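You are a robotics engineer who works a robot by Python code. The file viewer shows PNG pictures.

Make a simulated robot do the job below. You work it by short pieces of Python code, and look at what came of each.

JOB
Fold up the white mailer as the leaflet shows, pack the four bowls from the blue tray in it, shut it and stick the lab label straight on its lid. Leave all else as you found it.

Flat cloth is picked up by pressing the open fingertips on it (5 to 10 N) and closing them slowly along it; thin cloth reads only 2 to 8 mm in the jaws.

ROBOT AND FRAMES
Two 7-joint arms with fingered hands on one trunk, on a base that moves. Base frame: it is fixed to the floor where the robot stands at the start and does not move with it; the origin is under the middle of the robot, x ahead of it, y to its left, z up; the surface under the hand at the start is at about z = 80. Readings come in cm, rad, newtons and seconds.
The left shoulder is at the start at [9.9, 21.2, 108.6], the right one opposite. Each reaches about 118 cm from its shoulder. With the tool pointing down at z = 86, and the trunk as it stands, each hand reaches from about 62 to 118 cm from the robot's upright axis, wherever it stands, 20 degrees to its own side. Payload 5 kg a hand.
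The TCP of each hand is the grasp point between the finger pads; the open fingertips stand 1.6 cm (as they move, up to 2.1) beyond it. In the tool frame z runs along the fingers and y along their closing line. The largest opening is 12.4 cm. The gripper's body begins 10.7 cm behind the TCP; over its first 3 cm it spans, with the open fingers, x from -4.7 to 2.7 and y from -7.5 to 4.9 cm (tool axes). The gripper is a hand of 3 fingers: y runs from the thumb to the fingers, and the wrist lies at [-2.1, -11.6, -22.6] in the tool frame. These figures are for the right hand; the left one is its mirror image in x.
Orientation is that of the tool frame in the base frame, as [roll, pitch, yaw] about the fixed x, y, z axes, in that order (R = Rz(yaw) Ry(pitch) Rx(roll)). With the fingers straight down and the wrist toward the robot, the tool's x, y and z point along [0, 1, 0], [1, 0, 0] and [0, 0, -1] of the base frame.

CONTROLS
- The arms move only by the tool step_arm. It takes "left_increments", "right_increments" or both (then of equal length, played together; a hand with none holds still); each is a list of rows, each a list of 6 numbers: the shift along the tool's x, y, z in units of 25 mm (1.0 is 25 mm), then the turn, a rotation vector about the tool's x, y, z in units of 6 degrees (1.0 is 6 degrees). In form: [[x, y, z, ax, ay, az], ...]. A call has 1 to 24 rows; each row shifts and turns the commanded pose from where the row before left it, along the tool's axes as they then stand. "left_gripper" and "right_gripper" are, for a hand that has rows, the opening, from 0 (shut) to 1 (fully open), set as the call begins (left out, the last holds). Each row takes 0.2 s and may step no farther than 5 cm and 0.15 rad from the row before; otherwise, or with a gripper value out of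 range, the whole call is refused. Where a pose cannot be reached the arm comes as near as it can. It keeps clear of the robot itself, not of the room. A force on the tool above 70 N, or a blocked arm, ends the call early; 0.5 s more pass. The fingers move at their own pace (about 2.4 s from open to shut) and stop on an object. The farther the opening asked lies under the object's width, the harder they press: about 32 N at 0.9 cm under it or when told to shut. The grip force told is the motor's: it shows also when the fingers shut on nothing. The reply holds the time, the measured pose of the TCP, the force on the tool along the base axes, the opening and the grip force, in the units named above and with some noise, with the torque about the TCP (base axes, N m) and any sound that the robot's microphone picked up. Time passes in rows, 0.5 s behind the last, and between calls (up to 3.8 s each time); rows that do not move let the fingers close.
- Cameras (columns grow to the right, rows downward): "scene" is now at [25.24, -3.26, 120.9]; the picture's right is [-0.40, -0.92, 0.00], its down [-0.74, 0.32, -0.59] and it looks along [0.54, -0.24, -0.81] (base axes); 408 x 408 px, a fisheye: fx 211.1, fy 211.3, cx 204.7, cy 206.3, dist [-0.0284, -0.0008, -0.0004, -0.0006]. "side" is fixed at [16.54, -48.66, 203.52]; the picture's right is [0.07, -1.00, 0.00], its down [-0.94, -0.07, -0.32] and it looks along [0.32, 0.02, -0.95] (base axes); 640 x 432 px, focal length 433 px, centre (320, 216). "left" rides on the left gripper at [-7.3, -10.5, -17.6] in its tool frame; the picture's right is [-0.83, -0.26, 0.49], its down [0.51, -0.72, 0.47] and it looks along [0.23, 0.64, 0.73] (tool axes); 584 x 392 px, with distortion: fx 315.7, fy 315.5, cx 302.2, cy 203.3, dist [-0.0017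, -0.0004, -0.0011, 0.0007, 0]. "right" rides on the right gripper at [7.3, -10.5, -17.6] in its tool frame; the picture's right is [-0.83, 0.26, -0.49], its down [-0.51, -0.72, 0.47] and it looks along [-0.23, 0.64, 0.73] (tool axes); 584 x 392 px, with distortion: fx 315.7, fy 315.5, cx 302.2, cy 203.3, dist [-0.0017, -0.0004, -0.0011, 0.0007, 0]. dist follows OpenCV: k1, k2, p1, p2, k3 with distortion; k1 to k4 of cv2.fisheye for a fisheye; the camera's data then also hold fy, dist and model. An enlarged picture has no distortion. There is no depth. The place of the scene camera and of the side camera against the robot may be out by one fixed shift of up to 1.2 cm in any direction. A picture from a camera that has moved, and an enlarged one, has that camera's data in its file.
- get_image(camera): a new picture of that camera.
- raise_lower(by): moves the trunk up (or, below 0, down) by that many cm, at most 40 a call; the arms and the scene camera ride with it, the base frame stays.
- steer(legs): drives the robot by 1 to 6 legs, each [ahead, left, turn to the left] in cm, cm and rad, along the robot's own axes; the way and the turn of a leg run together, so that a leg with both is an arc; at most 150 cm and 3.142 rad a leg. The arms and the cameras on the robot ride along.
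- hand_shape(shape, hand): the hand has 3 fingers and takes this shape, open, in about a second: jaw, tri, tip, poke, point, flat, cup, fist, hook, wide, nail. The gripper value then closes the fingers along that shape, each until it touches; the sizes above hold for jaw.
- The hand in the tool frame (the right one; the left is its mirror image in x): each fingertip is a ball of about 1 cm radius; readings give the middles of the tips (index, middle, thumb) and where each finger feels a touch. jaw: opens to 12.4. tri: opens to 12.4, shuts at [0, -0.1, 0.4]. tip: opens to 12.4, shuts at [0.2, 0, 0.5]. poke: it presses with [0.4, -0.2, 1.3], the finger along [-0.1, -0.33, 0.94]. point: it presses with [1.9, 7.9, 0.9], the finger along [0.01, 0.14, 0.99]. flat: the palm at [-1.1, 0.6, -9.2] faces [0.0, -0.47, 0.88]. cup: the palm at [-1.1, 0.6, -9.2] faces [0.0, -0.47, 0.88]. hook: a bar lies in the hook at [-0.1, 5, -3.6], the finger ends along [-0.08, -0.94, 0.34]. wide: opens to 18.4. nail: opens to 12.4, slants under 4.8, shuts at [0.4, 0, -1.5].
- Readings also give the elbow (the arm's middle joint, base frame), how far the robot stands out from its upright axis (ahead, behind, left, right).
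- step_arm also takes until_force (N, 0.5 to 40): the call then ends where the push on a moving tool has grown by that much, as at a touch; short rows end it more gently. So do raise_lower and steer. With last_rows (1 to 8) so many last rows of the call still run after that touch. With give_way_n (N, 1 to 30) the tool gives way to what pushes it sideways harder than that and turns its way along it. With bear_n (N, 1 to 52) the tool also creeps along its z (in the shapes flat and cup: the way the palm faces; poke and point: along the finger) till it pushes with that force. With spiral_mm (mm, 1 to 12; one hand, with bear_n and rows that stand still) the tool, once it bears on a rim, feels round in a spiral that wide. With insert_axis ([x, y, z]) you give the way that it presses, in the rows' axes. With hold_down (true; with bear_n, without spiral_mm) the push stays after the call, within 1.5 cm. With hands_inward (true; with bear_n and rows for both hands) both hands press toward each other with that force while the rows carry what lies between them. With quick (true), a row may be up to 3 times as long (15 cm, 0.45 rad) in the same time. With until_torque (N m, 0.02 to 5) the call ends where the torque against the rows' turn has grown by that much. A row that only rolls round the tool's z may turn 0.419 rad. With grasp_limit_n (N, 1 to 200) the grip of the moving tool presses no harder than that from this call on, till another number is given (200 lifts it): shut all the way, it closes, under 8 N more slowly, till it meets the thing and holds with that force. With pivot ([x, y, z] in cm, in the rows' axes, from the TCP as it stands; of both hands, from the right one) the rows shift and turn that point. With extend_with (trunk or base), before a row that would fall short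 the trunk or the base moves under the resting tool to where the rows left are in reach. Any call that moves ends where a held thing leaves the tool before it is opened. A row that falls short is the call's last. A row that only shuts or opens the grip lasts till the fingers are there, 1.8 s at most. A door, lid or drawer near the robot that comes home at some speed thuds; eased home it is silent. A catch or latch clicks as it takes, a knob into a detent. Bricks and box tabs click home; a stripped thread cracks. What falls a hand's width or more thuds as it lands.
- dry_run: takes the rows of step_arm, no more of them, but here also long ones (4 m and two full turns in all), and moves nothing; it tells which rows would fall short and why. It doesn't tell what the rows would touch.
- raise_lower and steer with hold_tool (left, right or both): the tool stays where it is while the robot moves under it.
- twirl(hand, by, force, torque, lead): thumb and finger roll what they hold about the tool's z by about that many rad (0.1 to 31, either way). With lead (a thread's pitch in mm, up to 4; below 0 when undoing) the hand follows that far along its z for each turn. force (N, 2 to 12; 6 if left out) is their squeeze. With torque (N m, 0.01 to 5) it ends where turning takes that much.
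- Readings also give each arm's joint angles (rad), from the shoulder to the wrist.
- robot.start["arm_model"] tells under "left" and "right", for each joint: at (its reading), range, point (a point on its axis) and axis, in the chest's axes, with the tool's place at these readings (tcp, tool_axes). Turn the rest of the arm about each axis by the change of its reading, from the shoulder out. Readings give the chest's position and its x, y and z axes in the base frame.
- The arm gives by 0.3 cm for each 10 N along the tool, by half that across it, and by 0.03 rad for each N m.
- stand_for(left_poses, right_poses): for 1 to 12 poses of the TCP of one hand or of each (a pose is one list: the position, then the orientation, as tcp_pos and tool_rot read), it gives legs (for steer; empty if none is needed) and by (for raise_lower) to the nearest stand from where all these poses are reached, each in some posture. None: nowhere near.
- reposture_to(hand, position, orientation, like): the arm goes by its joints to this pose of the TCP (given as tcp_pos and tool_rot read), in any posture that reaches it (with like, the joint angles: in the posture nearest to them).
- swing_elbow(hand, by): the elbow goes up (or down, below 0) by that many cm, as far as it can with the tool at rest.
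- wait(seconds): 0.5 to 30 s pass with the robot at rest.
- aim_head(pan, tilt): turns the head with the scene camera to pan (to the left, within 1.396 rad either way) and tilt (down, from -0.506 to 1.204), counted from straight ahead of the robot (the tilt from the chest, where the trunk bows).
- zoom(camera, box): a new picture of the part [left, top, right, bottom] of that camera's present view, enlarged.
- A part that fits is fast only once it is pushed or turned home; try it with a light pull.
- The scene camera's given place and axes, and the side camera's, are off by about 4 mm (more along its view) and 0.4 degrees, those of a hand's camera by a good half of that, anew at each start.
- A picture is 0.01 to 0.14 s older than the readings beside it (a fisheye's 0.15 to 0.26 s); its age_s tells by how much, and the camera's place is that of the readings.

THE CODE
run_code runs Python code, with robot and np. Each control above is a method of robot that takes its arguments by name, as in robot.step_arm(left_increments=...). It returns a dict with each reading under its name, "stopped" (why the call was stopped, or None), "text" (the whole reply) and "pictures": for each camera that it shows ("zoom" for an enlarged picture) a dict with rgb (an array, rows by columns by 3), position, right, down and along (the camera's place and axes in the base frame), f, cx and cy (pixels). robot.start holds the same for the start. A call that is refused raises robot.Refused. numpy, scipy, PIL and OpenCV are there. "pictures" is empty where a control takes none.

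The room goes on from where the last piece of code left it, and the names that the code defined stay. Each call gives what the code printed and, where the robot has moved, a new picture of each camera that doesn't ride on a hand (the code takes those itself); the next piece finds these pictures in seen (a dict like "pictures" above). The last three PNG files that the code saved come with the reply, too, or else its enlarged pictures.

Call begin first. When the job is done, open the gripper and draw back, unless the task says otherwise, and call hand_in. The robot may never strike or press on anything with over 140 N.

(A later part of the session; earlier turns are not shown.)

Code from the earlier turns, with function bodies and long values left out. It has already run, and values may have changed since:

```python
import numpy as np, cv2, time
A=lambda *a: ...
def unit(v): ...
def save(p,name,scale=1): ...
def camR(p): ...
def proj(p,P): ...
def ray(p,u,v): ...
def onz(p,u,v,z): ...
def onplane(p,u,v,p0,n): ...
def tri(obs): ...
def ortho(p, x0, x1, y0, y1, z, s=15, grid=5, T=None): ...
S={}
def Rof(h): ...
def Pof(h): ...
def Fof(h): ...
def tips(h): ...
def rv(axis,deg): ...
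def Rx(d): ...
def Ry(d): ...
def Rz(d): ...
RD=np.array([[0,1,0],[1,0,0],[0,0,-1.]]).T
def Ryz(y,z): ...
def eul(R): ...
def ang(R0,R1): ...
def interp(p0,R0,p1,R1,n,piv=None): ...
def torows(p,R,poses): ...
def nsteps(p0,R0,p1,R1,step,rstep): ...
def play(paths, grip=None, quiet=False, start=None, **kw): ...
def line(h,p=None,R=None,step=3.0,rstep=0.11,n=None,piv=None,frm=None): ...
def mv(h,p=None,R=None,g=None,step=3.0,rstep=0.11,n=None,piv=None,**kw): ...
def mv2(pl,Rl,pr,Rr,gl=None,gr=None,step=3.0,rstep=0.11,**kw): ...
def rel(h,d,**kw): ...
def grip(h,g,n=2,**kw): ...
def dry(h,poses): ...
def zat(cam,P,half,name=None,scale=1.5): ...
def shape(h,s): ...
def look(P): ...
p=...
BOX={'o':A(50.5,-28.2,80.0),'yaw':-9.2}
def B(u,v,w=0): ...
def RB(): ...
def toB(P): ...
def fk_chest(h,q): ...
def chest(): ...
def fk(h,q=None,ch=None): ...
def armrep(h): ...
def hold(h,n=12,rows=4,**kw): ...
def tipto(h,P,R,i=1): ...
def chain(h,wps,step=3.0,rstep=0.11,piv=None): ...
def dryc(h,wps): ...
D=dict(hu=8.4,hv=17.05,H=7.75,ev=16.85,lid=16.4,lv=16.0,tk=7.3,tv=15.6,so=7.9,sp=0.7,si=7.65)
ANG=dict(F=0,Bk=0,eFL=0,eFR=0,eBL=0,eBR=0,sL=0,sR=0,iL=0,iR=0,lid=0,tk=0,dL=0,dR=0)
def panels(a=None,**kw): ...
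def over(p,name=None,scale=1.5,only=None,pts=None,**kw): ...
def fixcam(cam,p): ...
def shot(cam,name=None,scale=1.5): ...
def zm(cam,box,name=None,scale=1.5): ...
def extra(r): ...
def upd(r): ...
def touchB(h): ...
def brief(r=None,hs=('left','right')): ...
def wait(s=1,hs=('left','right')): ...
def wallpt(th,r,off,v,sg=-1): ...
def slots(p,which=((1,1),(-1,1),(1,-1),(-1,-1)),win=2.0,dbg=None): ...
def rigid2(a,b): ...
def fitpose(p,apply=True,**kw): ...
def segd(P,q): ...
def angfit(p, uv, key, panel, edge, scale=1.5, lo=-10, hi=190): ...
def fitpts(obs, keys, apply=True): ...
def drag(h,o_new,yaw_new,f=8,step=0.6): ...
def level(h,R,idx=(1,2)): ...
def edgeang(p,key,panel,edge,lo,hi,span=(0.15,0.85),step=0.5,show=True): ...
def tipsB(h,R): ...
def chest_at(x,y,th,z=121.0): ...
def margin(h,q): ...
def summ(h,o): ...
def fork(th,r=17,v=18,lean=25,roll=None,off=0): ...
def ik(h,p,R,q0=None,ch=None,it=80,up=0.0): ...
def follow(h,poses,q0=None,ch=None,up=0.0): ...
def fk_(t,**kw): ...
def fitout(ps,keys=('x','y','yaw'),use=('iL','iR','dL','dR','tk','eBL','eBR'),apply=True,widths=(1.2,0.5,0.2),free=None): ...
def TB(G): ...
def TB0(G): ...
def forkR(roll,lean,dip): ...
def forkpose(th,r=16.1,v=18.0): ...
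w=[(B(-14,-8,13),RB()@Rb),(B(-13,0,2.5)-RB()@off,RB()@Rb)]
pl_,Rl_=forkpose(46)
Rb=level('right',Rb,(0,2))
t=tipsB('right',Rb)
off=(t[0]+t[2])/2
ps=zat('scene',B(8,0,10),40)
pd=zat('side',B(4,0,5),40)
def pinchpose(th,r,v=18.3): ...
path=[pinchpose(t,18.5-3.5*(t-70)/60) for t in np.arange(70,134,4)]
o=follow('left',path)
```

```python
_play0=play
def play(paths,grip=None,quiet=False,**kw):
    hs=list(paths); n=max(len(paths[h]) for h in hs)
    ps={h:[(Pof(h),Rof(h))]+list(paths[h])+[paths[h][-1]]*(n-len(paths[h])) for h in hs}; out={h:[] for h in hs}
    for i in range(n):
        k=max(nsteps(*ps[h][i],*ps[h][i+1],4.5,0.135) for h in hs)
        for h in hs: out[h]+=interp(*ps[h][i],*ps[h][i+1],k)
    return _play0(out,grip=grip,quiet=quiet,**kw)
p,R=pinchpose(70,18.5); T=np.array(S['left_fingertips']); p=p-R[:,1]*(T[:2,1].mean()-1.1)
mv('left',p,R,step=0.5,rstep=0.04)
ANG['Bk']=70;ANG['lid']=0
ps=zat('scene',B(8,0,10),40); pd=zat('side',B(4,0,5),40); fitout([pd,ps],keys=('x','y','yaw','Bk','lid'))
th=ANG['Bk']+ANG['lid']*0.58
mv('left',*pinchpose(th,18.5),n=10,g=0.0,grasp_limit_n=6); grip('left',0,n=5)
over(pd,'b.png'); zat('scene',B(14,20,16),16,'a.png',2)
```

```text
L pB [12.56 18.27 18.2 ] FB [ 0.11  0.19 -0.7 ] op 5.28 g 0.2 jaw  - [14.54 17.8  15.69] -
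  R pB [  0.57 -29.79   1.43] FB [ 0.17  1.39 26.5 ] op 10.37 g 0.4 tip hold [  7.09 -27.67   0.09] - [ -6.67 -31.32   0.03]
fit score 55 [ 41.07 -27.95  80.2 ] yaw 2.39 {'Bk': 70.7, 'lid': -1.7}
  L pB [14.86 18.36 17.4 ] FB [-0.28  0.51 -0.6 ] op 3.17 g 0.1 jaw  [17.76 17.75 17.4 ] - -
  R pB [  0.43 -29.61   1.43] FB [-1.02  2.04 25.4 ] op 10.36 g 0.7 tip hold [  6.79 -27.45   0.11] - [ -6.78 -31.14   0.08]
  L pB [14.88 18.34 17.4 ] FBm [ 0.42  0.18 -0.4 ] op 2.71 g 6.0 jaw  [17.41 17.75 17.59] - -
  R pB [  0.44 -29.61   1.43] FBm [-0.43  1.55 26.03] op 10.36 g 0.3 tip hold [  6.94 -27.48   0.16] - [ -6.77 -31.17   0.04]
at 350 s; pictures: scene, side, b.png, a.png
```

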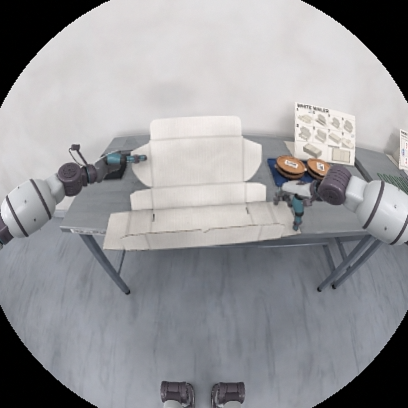

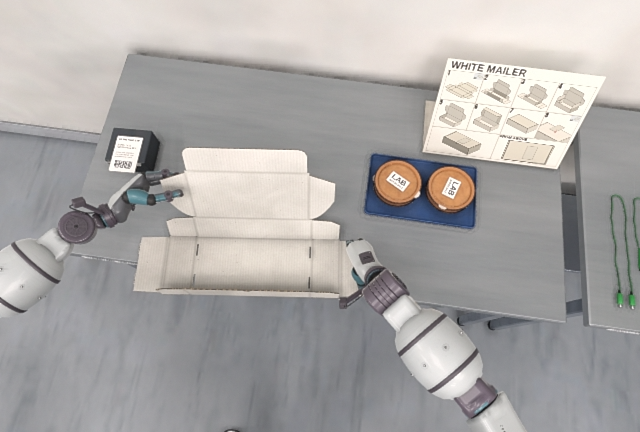

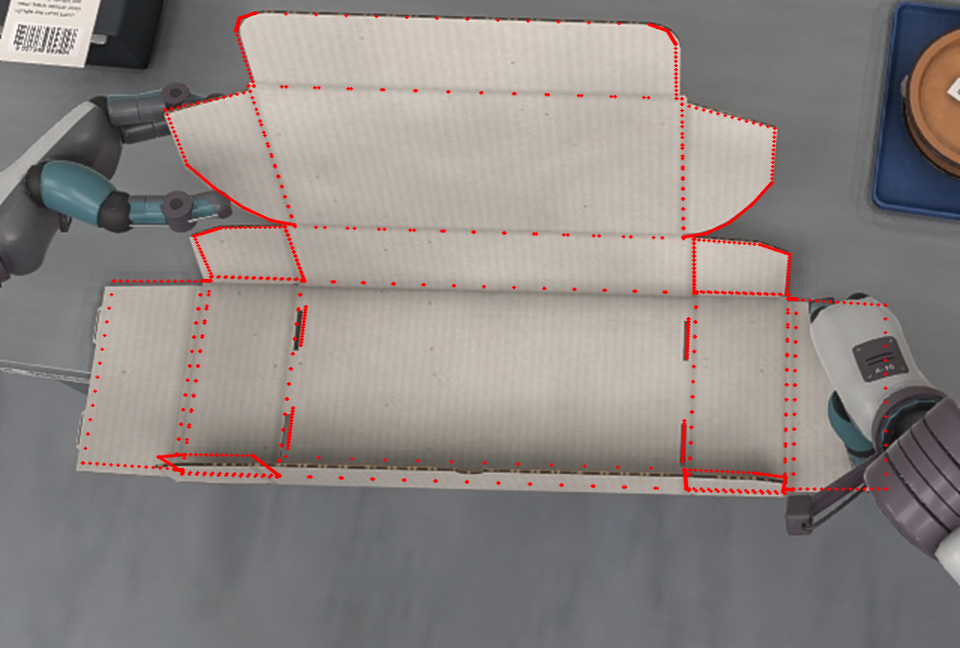

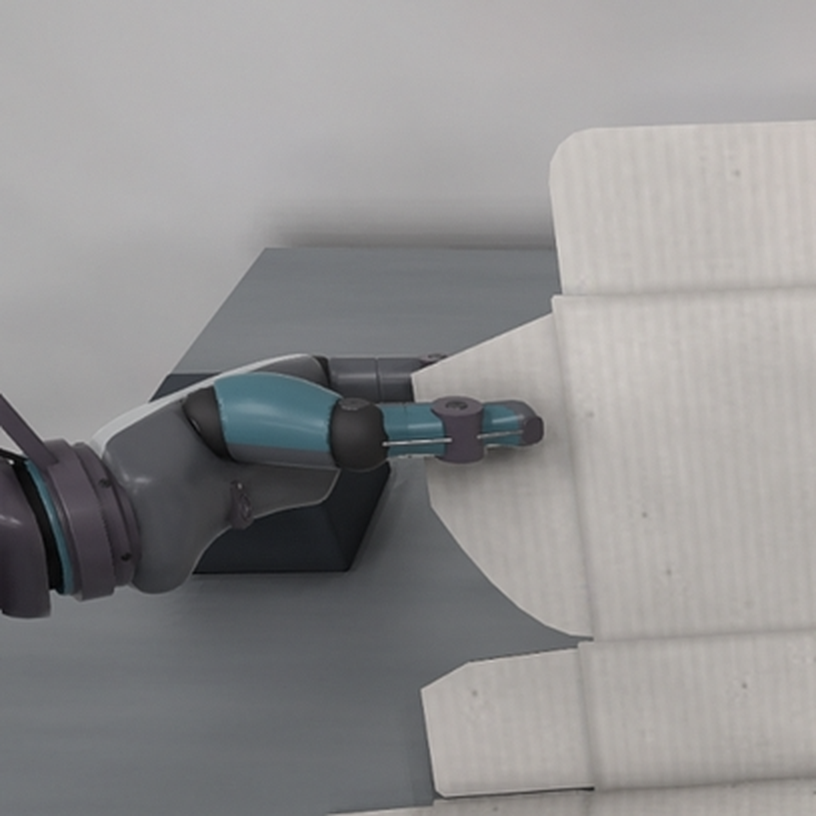

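```python
grip('left',0,n=10); print(S['left_fingertips'])
pd=zat('side',B(10,15,10),22,'b.png'); shot('left','a.png')
```

```text
L pB [14.88 18.35 17.4 ] FBm [ 0.67 -0.26 -0.27] op 2.69 g 6.0 jaw  [17.39 17.9  17.55] - -
  R pB [  0.44 -29.61   1.43] FBm [-0.25  1.93 26.03] op 10.36 g 0.1 tip hold [  6.94 -27.48   0.1 ] - [ -6.82 -31.18   0.06]
[[-0.78, 3.2, 0.39], [1.59, 3.38, 0.48], [-0.03, -0.49, 0.24]]
at 354 s; pictures: scene, side, b.png, a.png
```

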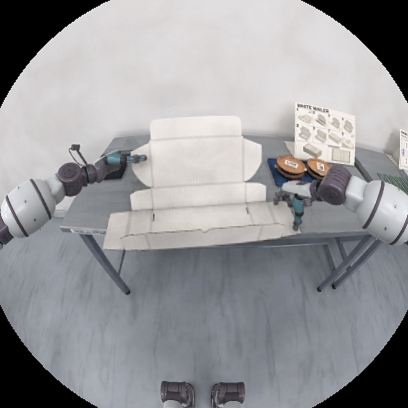

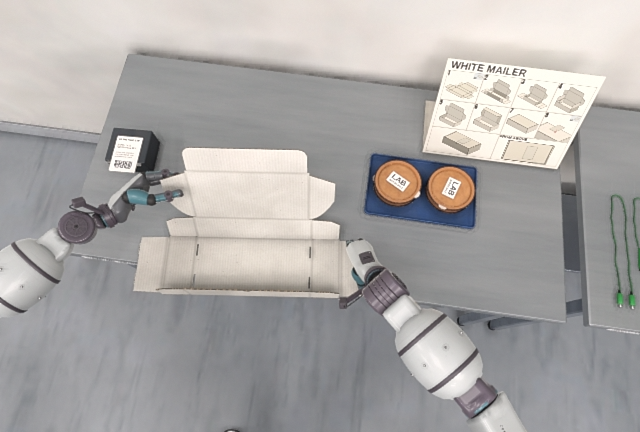

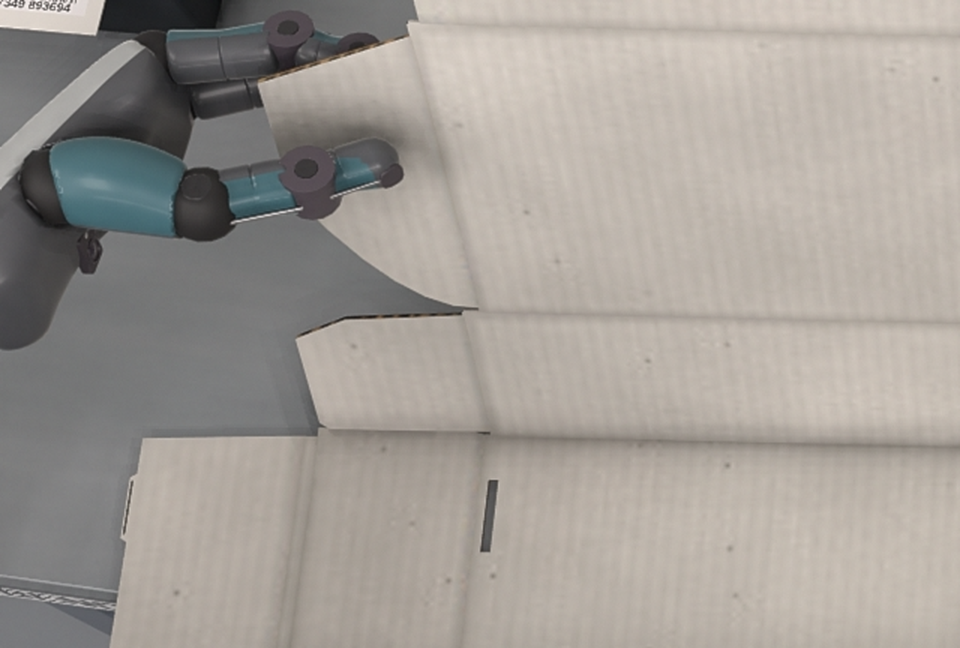

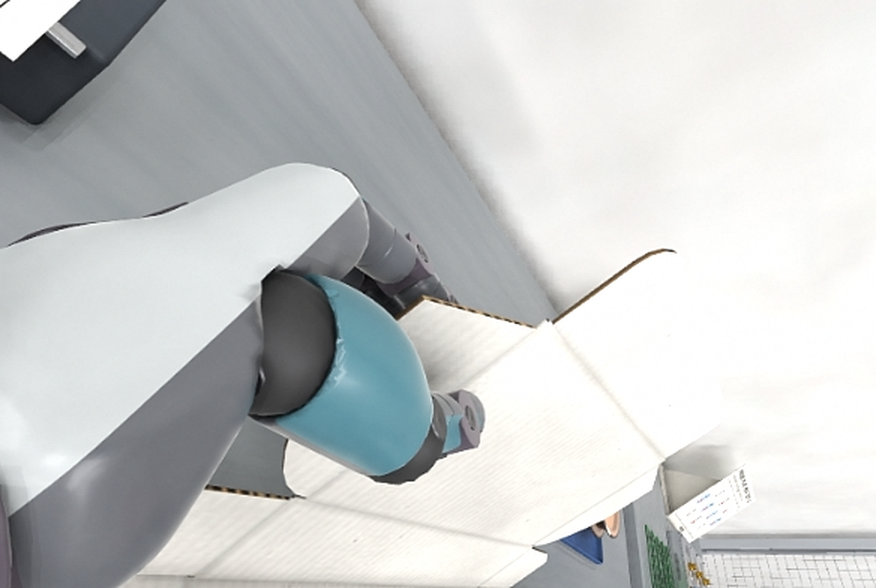

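```python
grip('left',0.42,n=3,grasp_limit_n=8)
play({'left':[pinchpose(t,r) for t,r in [(68,18.2),(64,18),(60,17.8),(57,17.6),(54,17.5),(52,17.5)]]})
ANG['Bk']=52;ANG['lid']=0
ps=zat('scene',B(8,0,10),40); pd=zat('side',B(4,0,5),40); fitout([pd,ps],keys=('x','y','yaw','Bk','lid'))
th=ANG['Bk']+ANG['lid']*0.56
mv('left',*pinchpose(th,18.2),n=4,quiet=True); grip('left',0,n=10,grasp_limit_n=8); print(S['left_fingertips'])
over(pd,'b.png'); zat('side',B(16,15,12),22,'a.png')
```

```text
L pB [14.87 18.34 17.4 ] FBm [ 0.56 -0.1  -0.2 ] op 5.26 g 0.1 jaw  [17.76 17.83 17.36] - -
  R pB [  0.44 -29.62   1.43] FBm [-0.28  1.49 25.97] op 10.37 g 0.4 tip hold [  7.13 -27.49   0.1 ] - [ -6.72 -31.12   0.04]
  L pB [18.98 18.25 13.76] FB [-0.28  0.41 -0.5 ] op 5.17 g 0.0 jaw  
  R pB [  0.44 -29.62   1.43] FB [ 0.67  1.67 24.5 ] op 10.37 g 0.6 tip hold [  7.04 -27.53   0.08] - [ -6.79 -31.1    0.1 ]
fit score 65 [ 40.55 -27.83  80.2 ] yaw 2.78 {'Bk': 47.1, 'lid': -2.0}
  L pB [21.15 18.35 13.12] FBm [ 0.16 -0.29  0.35] op 0.0 g 7.7 jaw  [21.66 18.03 13.79] [20.   17.69 12.1 ] [20.85 18.05 13.45]
  R pB [  0.75 -29.78   1.42] FBm [ 0.04  1.44 25.77] op 10.41 g 0.5 tip hold [  7.33 -27.73   0.08] - [ -6.44 -31.27   0.01]
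[[-0.81, 0.6, 0.49], [1.56, 0.76, 0.4], [0.02, -1.25, 0.31]]
at 365 s; pictures: scene, side, b.png, a.png
```

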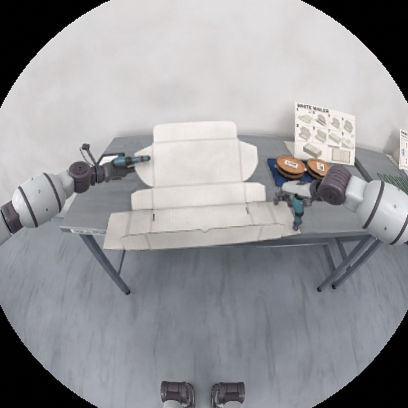

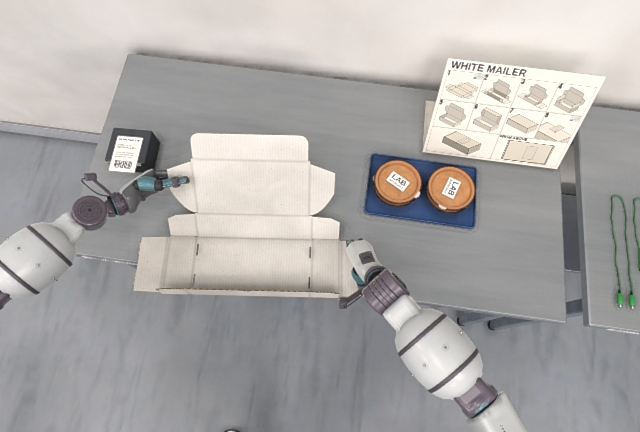

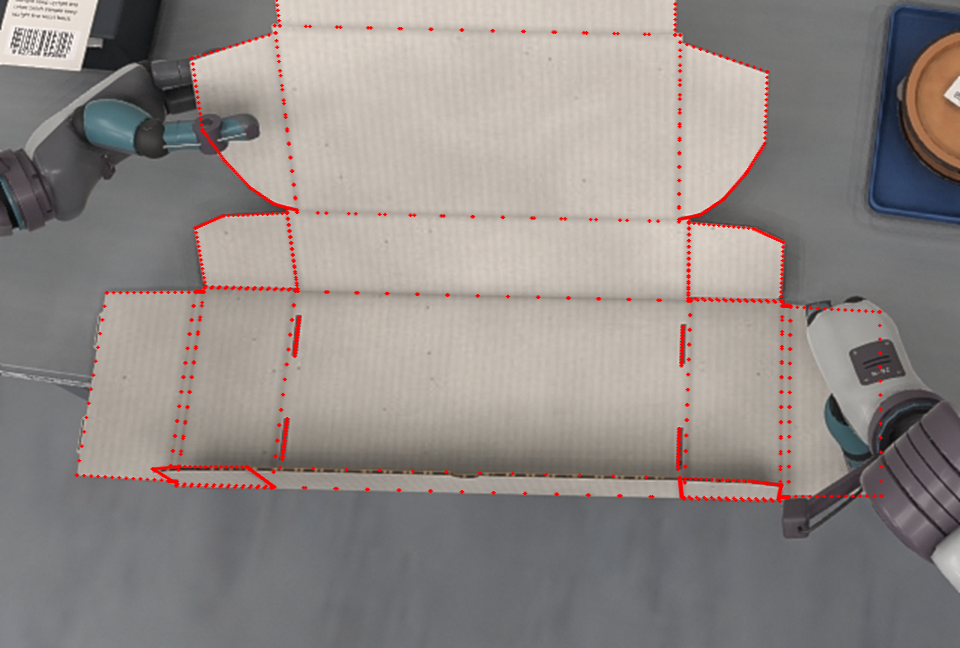

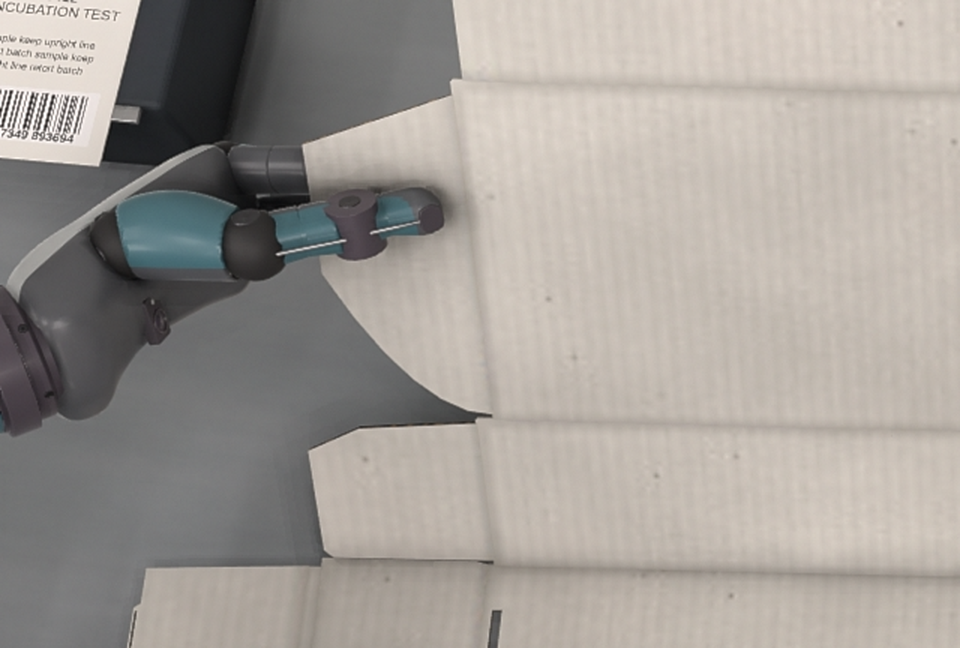

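```python
def rr(t): return np.interp(t,[46,70,90,130],[18.25,18.05,17.6,16.9])
play({'left':[pinchpose(t,rr(t)) for t in np.arange(48,73,3)]},until_force=14); wait(0.6,('left',))
play({'left':[pinchpose(t,rr(t)) for t in np.arange(75,100,3)]},until_force=14); wait(0.6,('left',))
ANG['Bk']=97
ps=zat('scene',B(8,0,10),40); pd=zat('side',B(4,0,5),40); fitout([pd,ps],keys=('x','y','yaw'),use=('iL','iR'))
over(ps,'a.png',2.2); over(pd,'b.png'); armrep('left')
```

```text
L pB [14.01 18.14 17.17] FB [ 3.49 -0.37  5.3 ] op 0.0 g 7.6 jaw  [14.06 17.65 17.96] [13.44 17.87 15.67] [13.53 17.85 17.4 ]
  R pB [  0.75 -29.79   1.42] FB [ 0.65  0.97 25.8 ] op 10.41 g 0.2 tip hold [  7.42 -27.64   0.03] - [ -6.61 -31.2    0.04]
  L pB [13.99 18.13 17.17] FBm [ 2.91 -0.02  5.67] op 0.0 g 7.8 jaw  [14.07 17.56 17.97] [13.42 17.89 15.68] [13.58 17.83 17.46]
  L pB [ 5.63 18.27 17.38] FB [ 0.49 -2.23  7.9 ] op 0.03 g 7.6 jaw  [ 5.34 17.44 17.94] [ 5.77 18.27 15.62] [ 5.23 17.96 17.31]
  R pB [  0.59 -29.81   1.34] FB [ 1.78  1.62 25.5 ] op 10.42 g 0.2 tip hold [  7.17 -27.79   0.04] - [ -6.68 -31.4    0.01]
  L pB [ 5.63 18.27 17.38] FBm [ 0.41 -1.61  6.51] op 0.03 g 8.1 jaw  [ 5.37 17.53 17.96] [ 5.87 18.31 15.7 ] [ 5.21 17.94 17.41]
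fit score 39 [ 40.57 -27.81  80.2 ] yaw 3.13 {}
left q [ 1.06  1.21 -0.79  2.    2.29 -0.14  0.23] elbow [ -2.89  38.96 104.37] wrist [32.39 12.52 99.95] fk err [0.06 0.06 0.1 ]
at 373 s; pictures: scene, side, a.png, b.png
```

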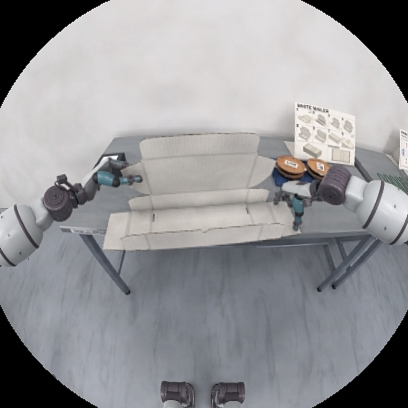

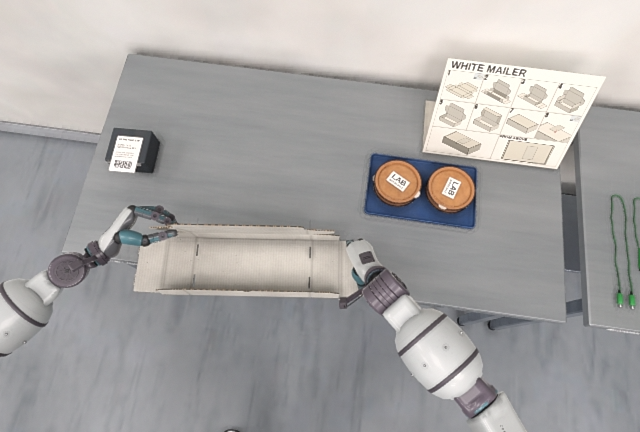

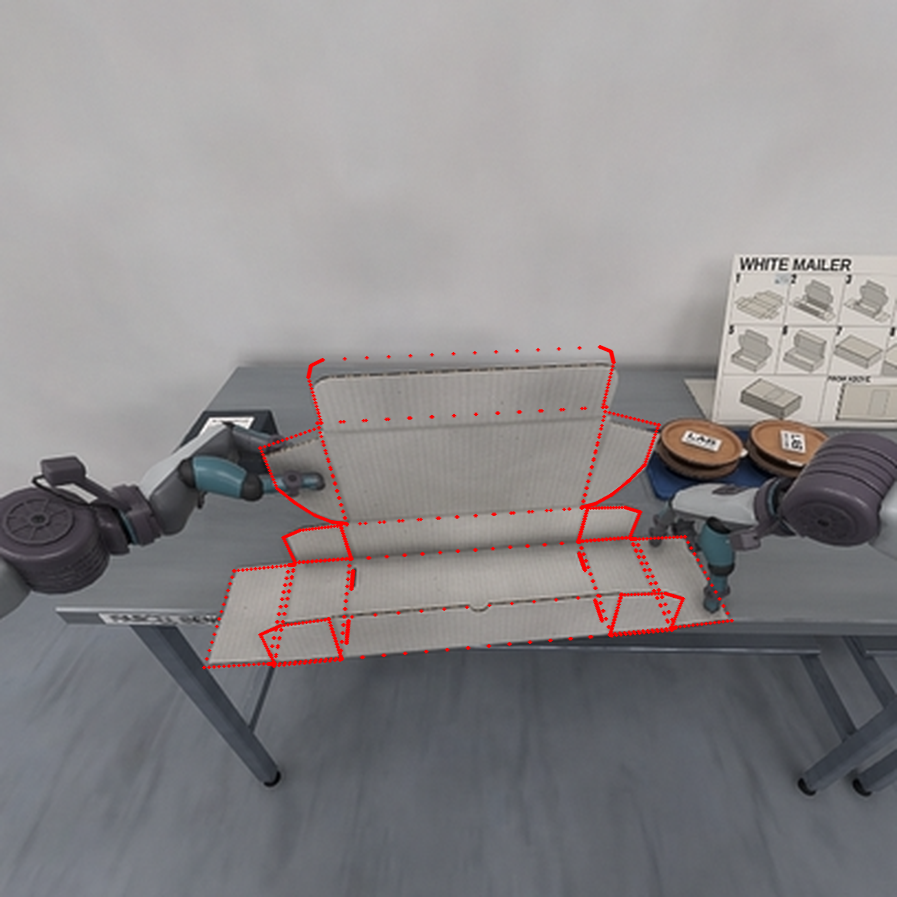

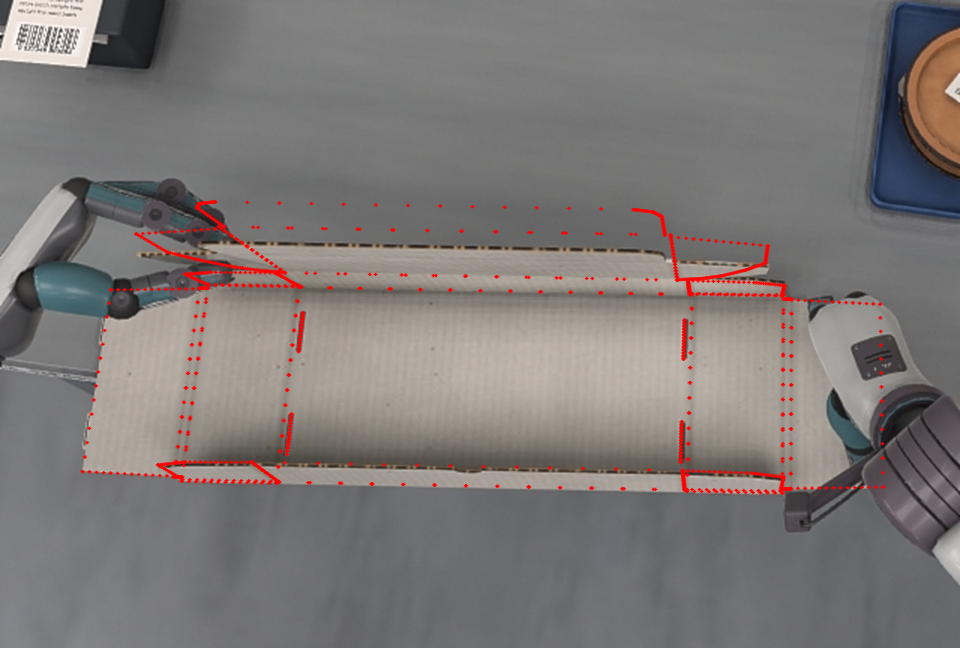

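```python
path=[pinchpose(t,rr(t)) for t in np.arange(101,128.1,3)]
print(dry('left',path))
play({'left':path},until_force=14); wait(0.6); armrep('left')
ANG['Bk']=126; ANG['lid']=3
ps=zat('scene',B(4,0,10),40); pd=zat('side',B(4,0,5),40); 
over(ps,'a.png',2.2); over(pd,'b.png')
play({'left':[pinchpose(t,rr(128)+0.15) for t in np.arange(125,91,-3)]},until_force=14)
grip('left',0.42,n=4); wait(1,('left',))
ANG['Bk']=90; ANG['lid']=0
ps=zat('scene',B(4,0,10),40); pd=zat('side',B(4,0,5),40); fitout([pd,ps],keys=('x','y','yaw'),use=('iL','iR')); over(pd,'c.png')
```

```text
every row is in reach
left fingertips at the last pose, as now bent (base frame): [[37.9, -10.3, 94.0], [39.1, -9.0, 92.2], [36.5, -9.8, 92.6]]
  L pB [-2.14 18.5  13.38] FB [-2.59 -1.66  7.7 ] op 0.06 g 7.9 jaw  [-2.71 17.69 13.53] [-1.27 18.84 11.88] [-2.9  18.23 13.17]
  R pB [  0.37 -29.85   1.34] FB [ 1.43  0.52 24.6 ] op 10.42 g 0.5 tip hold [  6.91 -27.87   0.12] - [ -6.88 -31.31  -0.07]
  L pB [-2.12 18.52 13.38] FBm [-3.46 -1.8   7.41] op 0.01 g 8.1 jaw  [-2.63 17.7  13.61] [-1.17 18.78 11.81] [-2.8  18.23 13.11]
  R pB [  0.37 -29.85   1.34] FBm [ 1.29  1.27 24.53] op 10.42 g 0.7 tip hold [  6.98 -27.87   0.03] - [ -6.82 -31.3   -0.02]
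left q [ 0.65  1.26 -0.54  2.2   2.08  0.1  -0.05] elbow [ -9.73  40.44 103.62] wrist [22.29 10.7  96.32] fk err [-0.01 -0.14  0.06]
  L pB [ 7.83 18.12 16.81] FB [-0.15  1.01  2.7 ] op 0.01 g 7.3 jaw  [ 7.6  17.44 17.51] [ 7.73 17.98 15.29] [ 7.3  17.65 16.74]
  R pB [  0.43 -29.82   1.33] FB [-0.7  -0.06 26.8 ] op 10.42 g 0.4 tip hold [  7.12 -27.92   0.02] - [ -6.88 -31.27   0.  ]
  L pB [ 7.85 18.22 16.75] FBm [0.01 0.09 0.52] op 4.85 g 0.1 jaw  
  R pB [  0.43 -29.86   1.33] FBm [-0.38  0.82 25.92] op 10.42 g 0.6 tip hold [  7.11 -27.91   0.01] - [ -6.97 -31.31   0.  ]
  L pB [ 7.85 18.22 16.75] FBm [0.13 0.01 0.07] op 4.85 g 0.1 jaw  
fit score 38 [ 40.66 -27.8   80.2 ] yaw 2.96 {}
at 386 s; pictures: scene, side, a.png, b.png, c.png
```

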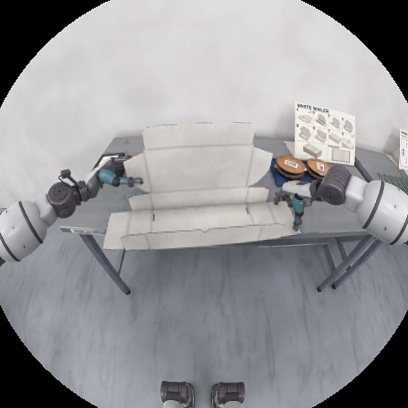

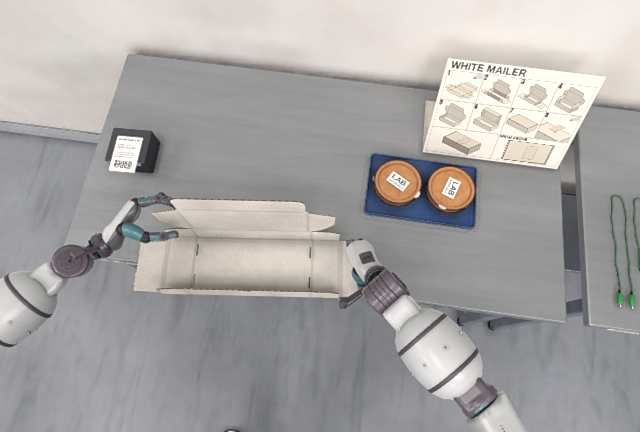

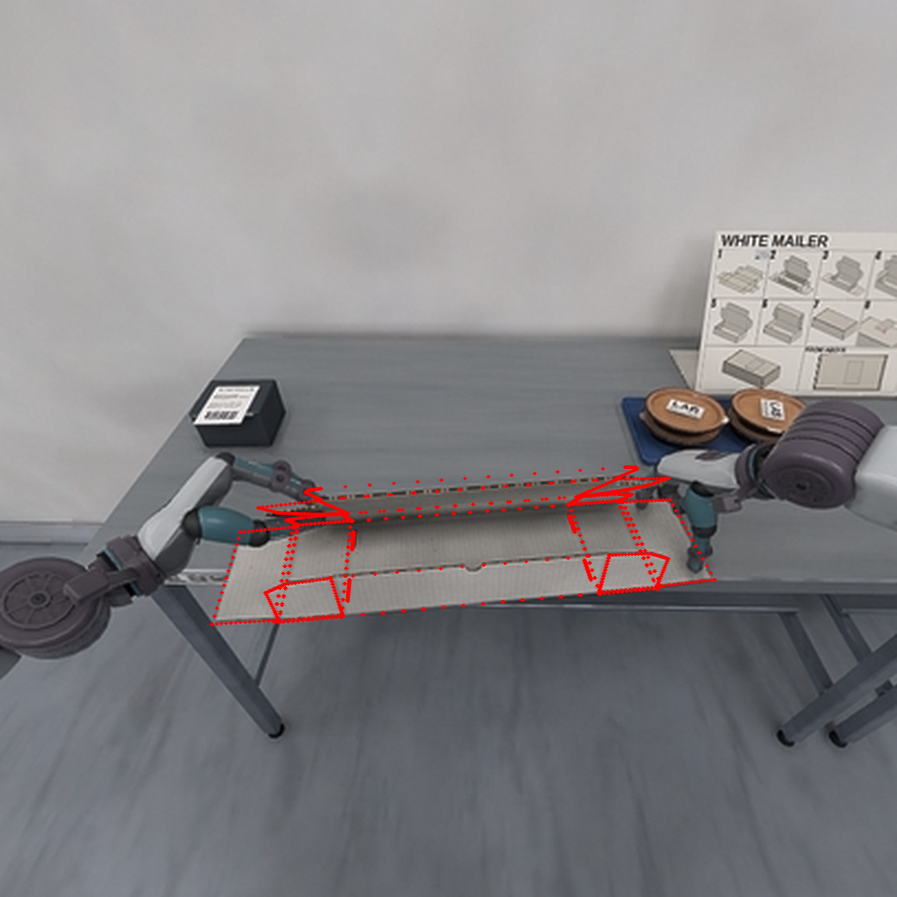

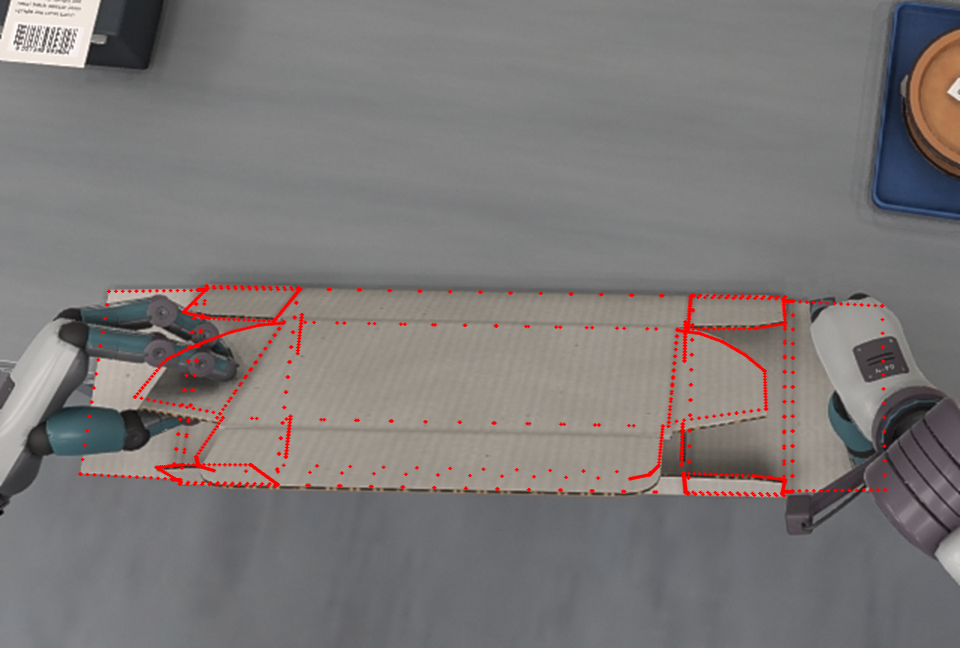

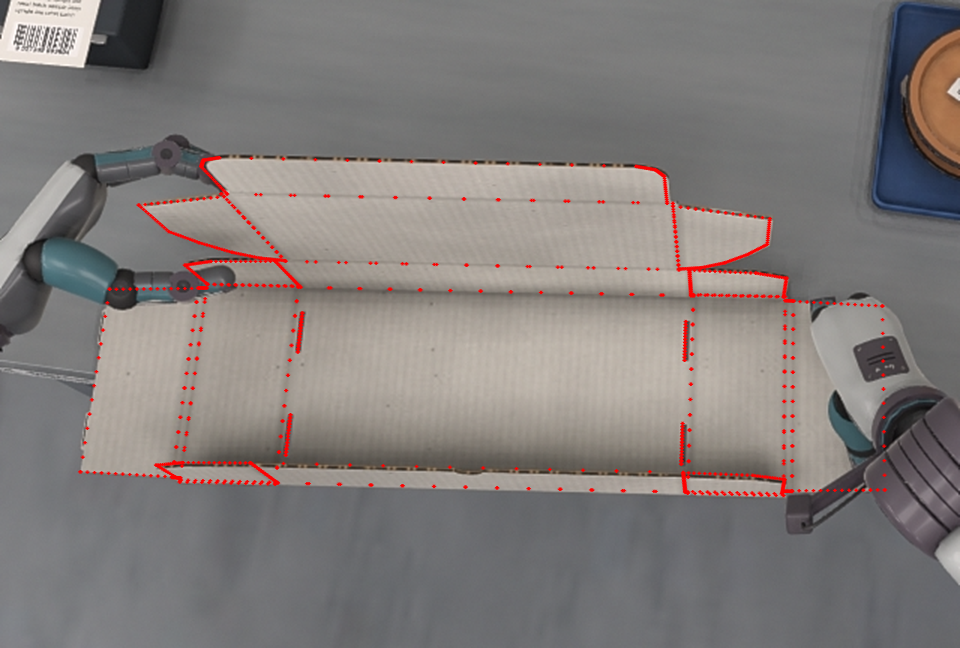

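```python
ANG['Bk']=89; ANG['lid']=1
mv('left',Pof('left')+RB()@A(0,10,3),step=2,quiet=True)
mv('left',B(-5,38,22),RB()@Rz(-70)@RD@Rx(-15),quiet=True); shape('left','point'); armrep('left')
mv('right',Pof('right')+[0,0,2],step=0.7,quiet=True)
mv('right',Pof('right')+RB()@A(-3,0,11),g=1,quiet=True)
Rb=Ry(-22)@level('right',Rz(89.5)@RD,(0,2)); t=tipsB('right',Rb); off=(t[0]+t[2])/2
w=[(B(-3,-2,13),RB()@Rb),(B(3,0,2.2)-RB()@off,RB()@Rb)]
print(dryc('right',w)); play({'right':chain('right',w)},quiet=True); armrep('right')
mv('right',B(7.1,0,1.9)-RB()@off,RB()@Rb,step=0.5,until_force=3)
BOX['o']=A(42.4,-28,80.2); BOX['yaw']=-3.6
mv('right',B(7.3,0,1.9)-RB()@off,RB()@Rb,step=0.4,rstep=0.015,until_force=4)
mv('right',B(2,-3,3)-RB()@off,RB()@Rb,step=1,quiet=True)
ps=zat('scene',B(4,0,10),40); pd=zat('side',B(4,0,5),40); fitout([pd,ps],keys=('x','y','yaw'),use=('iL','iR'),widths=(2.5,1.2,0.5,0.2)); over(pd,'b.png'); over(ps,'a.png',2.2)
```

```text
left q [ 0.74  1.64 -0.23  2.01  2.34 -0.89 -0.98] elbow [-11.65  43.47 122.49] wrist [ 29.22  26.44 120.67] fk err [0.04 0.03 0.04]
every row is in reach
right fingertips at the last pose, as now bent (base frame): [[43.4, -20.5, 82.7], [42.7, -27.9, 88.6], [44.1, -34.5, 82.5]]
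right q [ 1.67  0.71 -1.38  1.88  1.33 -0.82 -0.7 ] elbow [ 14.31 -77.   104.81] wrist [ 38.   -39.58 104.02] fk err [-0.05  0.1   0.03]
  L pB [-4.76 37.78 21.61] FB [-0.12 -0.29 -0.3 ] op 11.9 g 0.0 point  
  R pB [6.77 0.21 2.39] FB [ 0.67 -0.54 -0.2 ] op 11.18 g 0.0 tip  
  L pB [-10.8   37.06  21.62] FB [0.39 0.12 0.3 ] op 11.9 g 0.2 point  
  R pB [7.23 0.32 2.27] FB [-0.61  0.06  0.  ] op 11.38 g 0.1 tip  [8.2  7.28 1.97] - -
fit score 62 [ 42.77 -27.75  80.2 ] yaw -1.15 {}
at 406 s; pictures: scene, side, b.png, a.png
```

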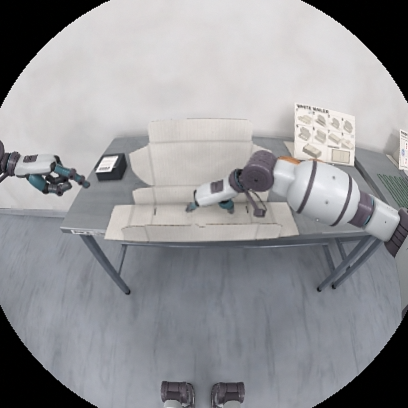

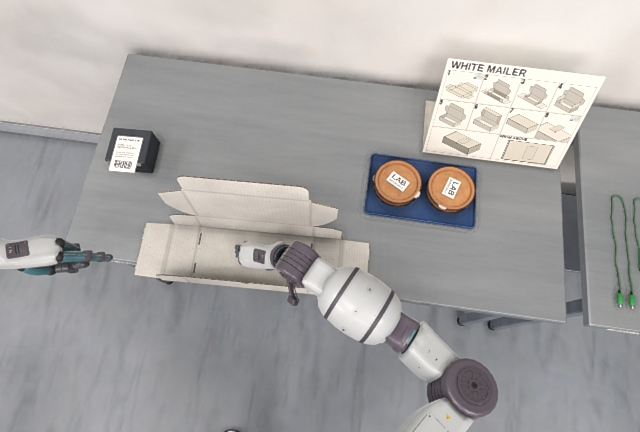

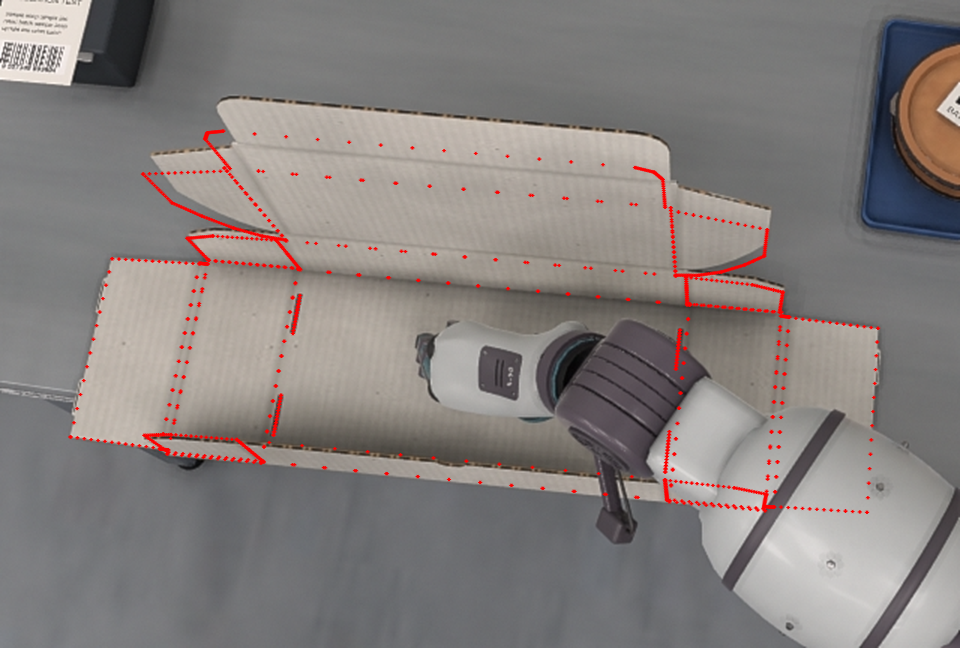

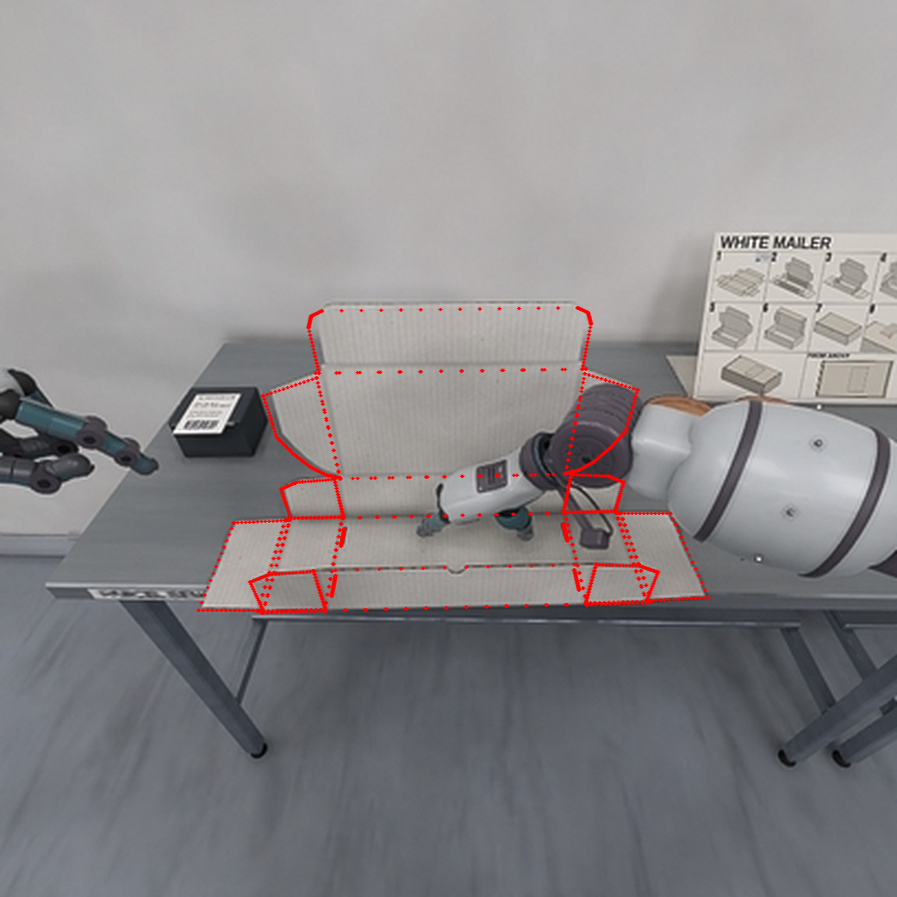

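```python
ANG['Bk']=85; ANG['lid']=1
def holdbase(h,u,v,f=18,lean=-8,yaw=89.5):
    sg=1 if h=='right' else -1
    Rb=Ry(lean)@level(h,Rz(sg*yaw)@RD,(0,2)); t=tipsB(h,Rb); off=(t[0]+t[2])/2
    mv(h,B(u,v,2.4)-RB()@off,RB()@Rb,step=2,quiet=True)
    mv(h,B(u,v,0.3)-RB()@off,RB()@Rb,step=0.25,until_force=4,quiet=True)
    return hold(h,f,rows=6)
holdbase('right',0.5,-3)
def earpose(h,fb,phi,r=5.8,w=3.3,off=1.1,pitch=-15):
    sd=1 if h=='left' else -1; sg=-1 if fb=='F' else 1
    t=np.radians(phi); d=A(-sg*np.sin(t),sd*np.cos(t),0); n=A(sg*np.cos(t),sd*np.sin(t),0)
    wall=ANG['F' if fb=='F' else 'Bk']
    P=A(sg*(D['hu']+w/np.tan(np.radians(wall))),sd*D['ev'],w)+r*d+off*n
    yaw=np.interp(phi,[0,125],[65,100] if fb=='F' else [100,62])
    R=RB()@Rz(-sd*yaw)@RD@Rx(pitch)
    return tipto(h,TB0(P),R,0),R
print(S['left_fingertips'])
p0,R0=earpose('left','F',0,off=3)
w=[(p0+[0,0,9],R0),(p0,R0)]
print(dryc('left',w)); print(dry('left',w+[earpose('left','F',t) for t in range(0,130,10)]))
play({'left':chain('left',w)}); armrep('left')
play({'left':[earpose('left','F',t) for t in np.arange(0,64,7)]},until_force=5); wait(0.6,('left',))
pd=zat('side',B(-2,18,3),20); over(pd,'a.png',eFL=63)
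play({'left':[earpose('left','F',t) for t in np.arange(70,127,7)]},until_force=5); wait(0.6,('left',))
pd=zat('side',B(-2,18,3),20); over(pd,'b.png',eFL=126)
play({'left':[earpose('left','F',t,off=o) for t,o in [(115,1.2),(100,1.5),(90,2),(80,3)]]},quiet=True)
pd=zat('side',B(-2,18,3),20); over(pd,'c.png',eFL=90); armrep('left')
```

```text
> stopped in row 8 (right hand): the force on the tool changed by as much as was asked; the commanded pose now lies on the row's line, as far along as the tool got
  L pB [-9.82 37.2  21.77] FBm [ 0.05 -0.13  0.03] op 11.9 g 0.0 point  
  R pB [ 0.36 -2.51  1.17] FBm [-2.    0.05 13.95] op 11.0 g 0.0 tip hold [0.08 5.13 0.16] - [  0.24 -10.08   0.11]
[[-1.86, 7.81, -0.12], [1.24, -0.88, -6.86], [-2.32, 3.69, -3.23]]
every row is in reach
left fingertips at the last pose, as now bent (base frame): [[32.0, -4.8, 83.6], [30.8, 5.8, 87.9], [29.7, -0.6, 85.5]]
every row is in reach
left fingertips at the last pose, as now bent (base frame): [[40.4, -12.7, 83.6], [45.3, -3.2, 87.9], [40.8, -7.9, 85.5]]
  L pB [-12.71  30.41   1.29] FB [ 0.61 -0.49  0.2 ] op 11.9 g 0.1 point  
  R pB [ 0.54 -2.67  1.3 ] FB [-1.1   0.08 19.8 ] op 10.66 g 0.1 tip hold [0.37 4.58 0.11] - [  0.14 -10.64   0.17]
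left q [ 0.58  1.38 -0.4   2.08  1.94 -0.66 -0.92] elbow [-10.71  42.15 110.09] wrist [ 26.    19.28 100.43] fk err [ 0.2  -0.12  0.2 ]
  L pB [-2.55 27.98  1.18] FB [-0.7   0.09 -0.2 ] op 11.9 g 0.1 point  [-2.74 19.32  2.73] - -
  R pB [ 0.58 -2.68  1.31] FB [-0.51  0.29 19.  ] op 10.57 g 0.1 tip hold [0.49 4.49 0.01] - [  0.14 -10.63   0.02]
  L pB [-2.56 27.99  1.18] FBm [0.03 1.45 0.  ] op 0.0 g 0.1 point  [-2.85 19.25  2.79] - -
  L pB [ 0.25 21.79  1.13] FB [-0.25  2.5  -0.2 ] op 0.0 g 0.0 point  [-3.74 13.96  2.62] - -
  R pB [ 0.64 -2.56  1.3 ] FB [ 0.66  1.91 18.4 ] op 10.63 g 0.1 tip hold [0.5  4.68 0.04] - [  0.18 -10.45   0.14]
  L pB [ 0.25 21.79  1.13] FBm [ 0.08  1.19 -0.28] op 0.0 g 0.0 point  [-3.75 13.88  2.56] - -
left q [ 1.07  0.98 -0.56  1.66  1.9  -1.29 -1.19] elbow [ 2.37 33.24 97.32] wrist [ 43.61  17.34 100.38] fk err [ 0.04 -0.05  0.06]
at 427 s; pictures: scene, side, a.png, b.png, c.png
```

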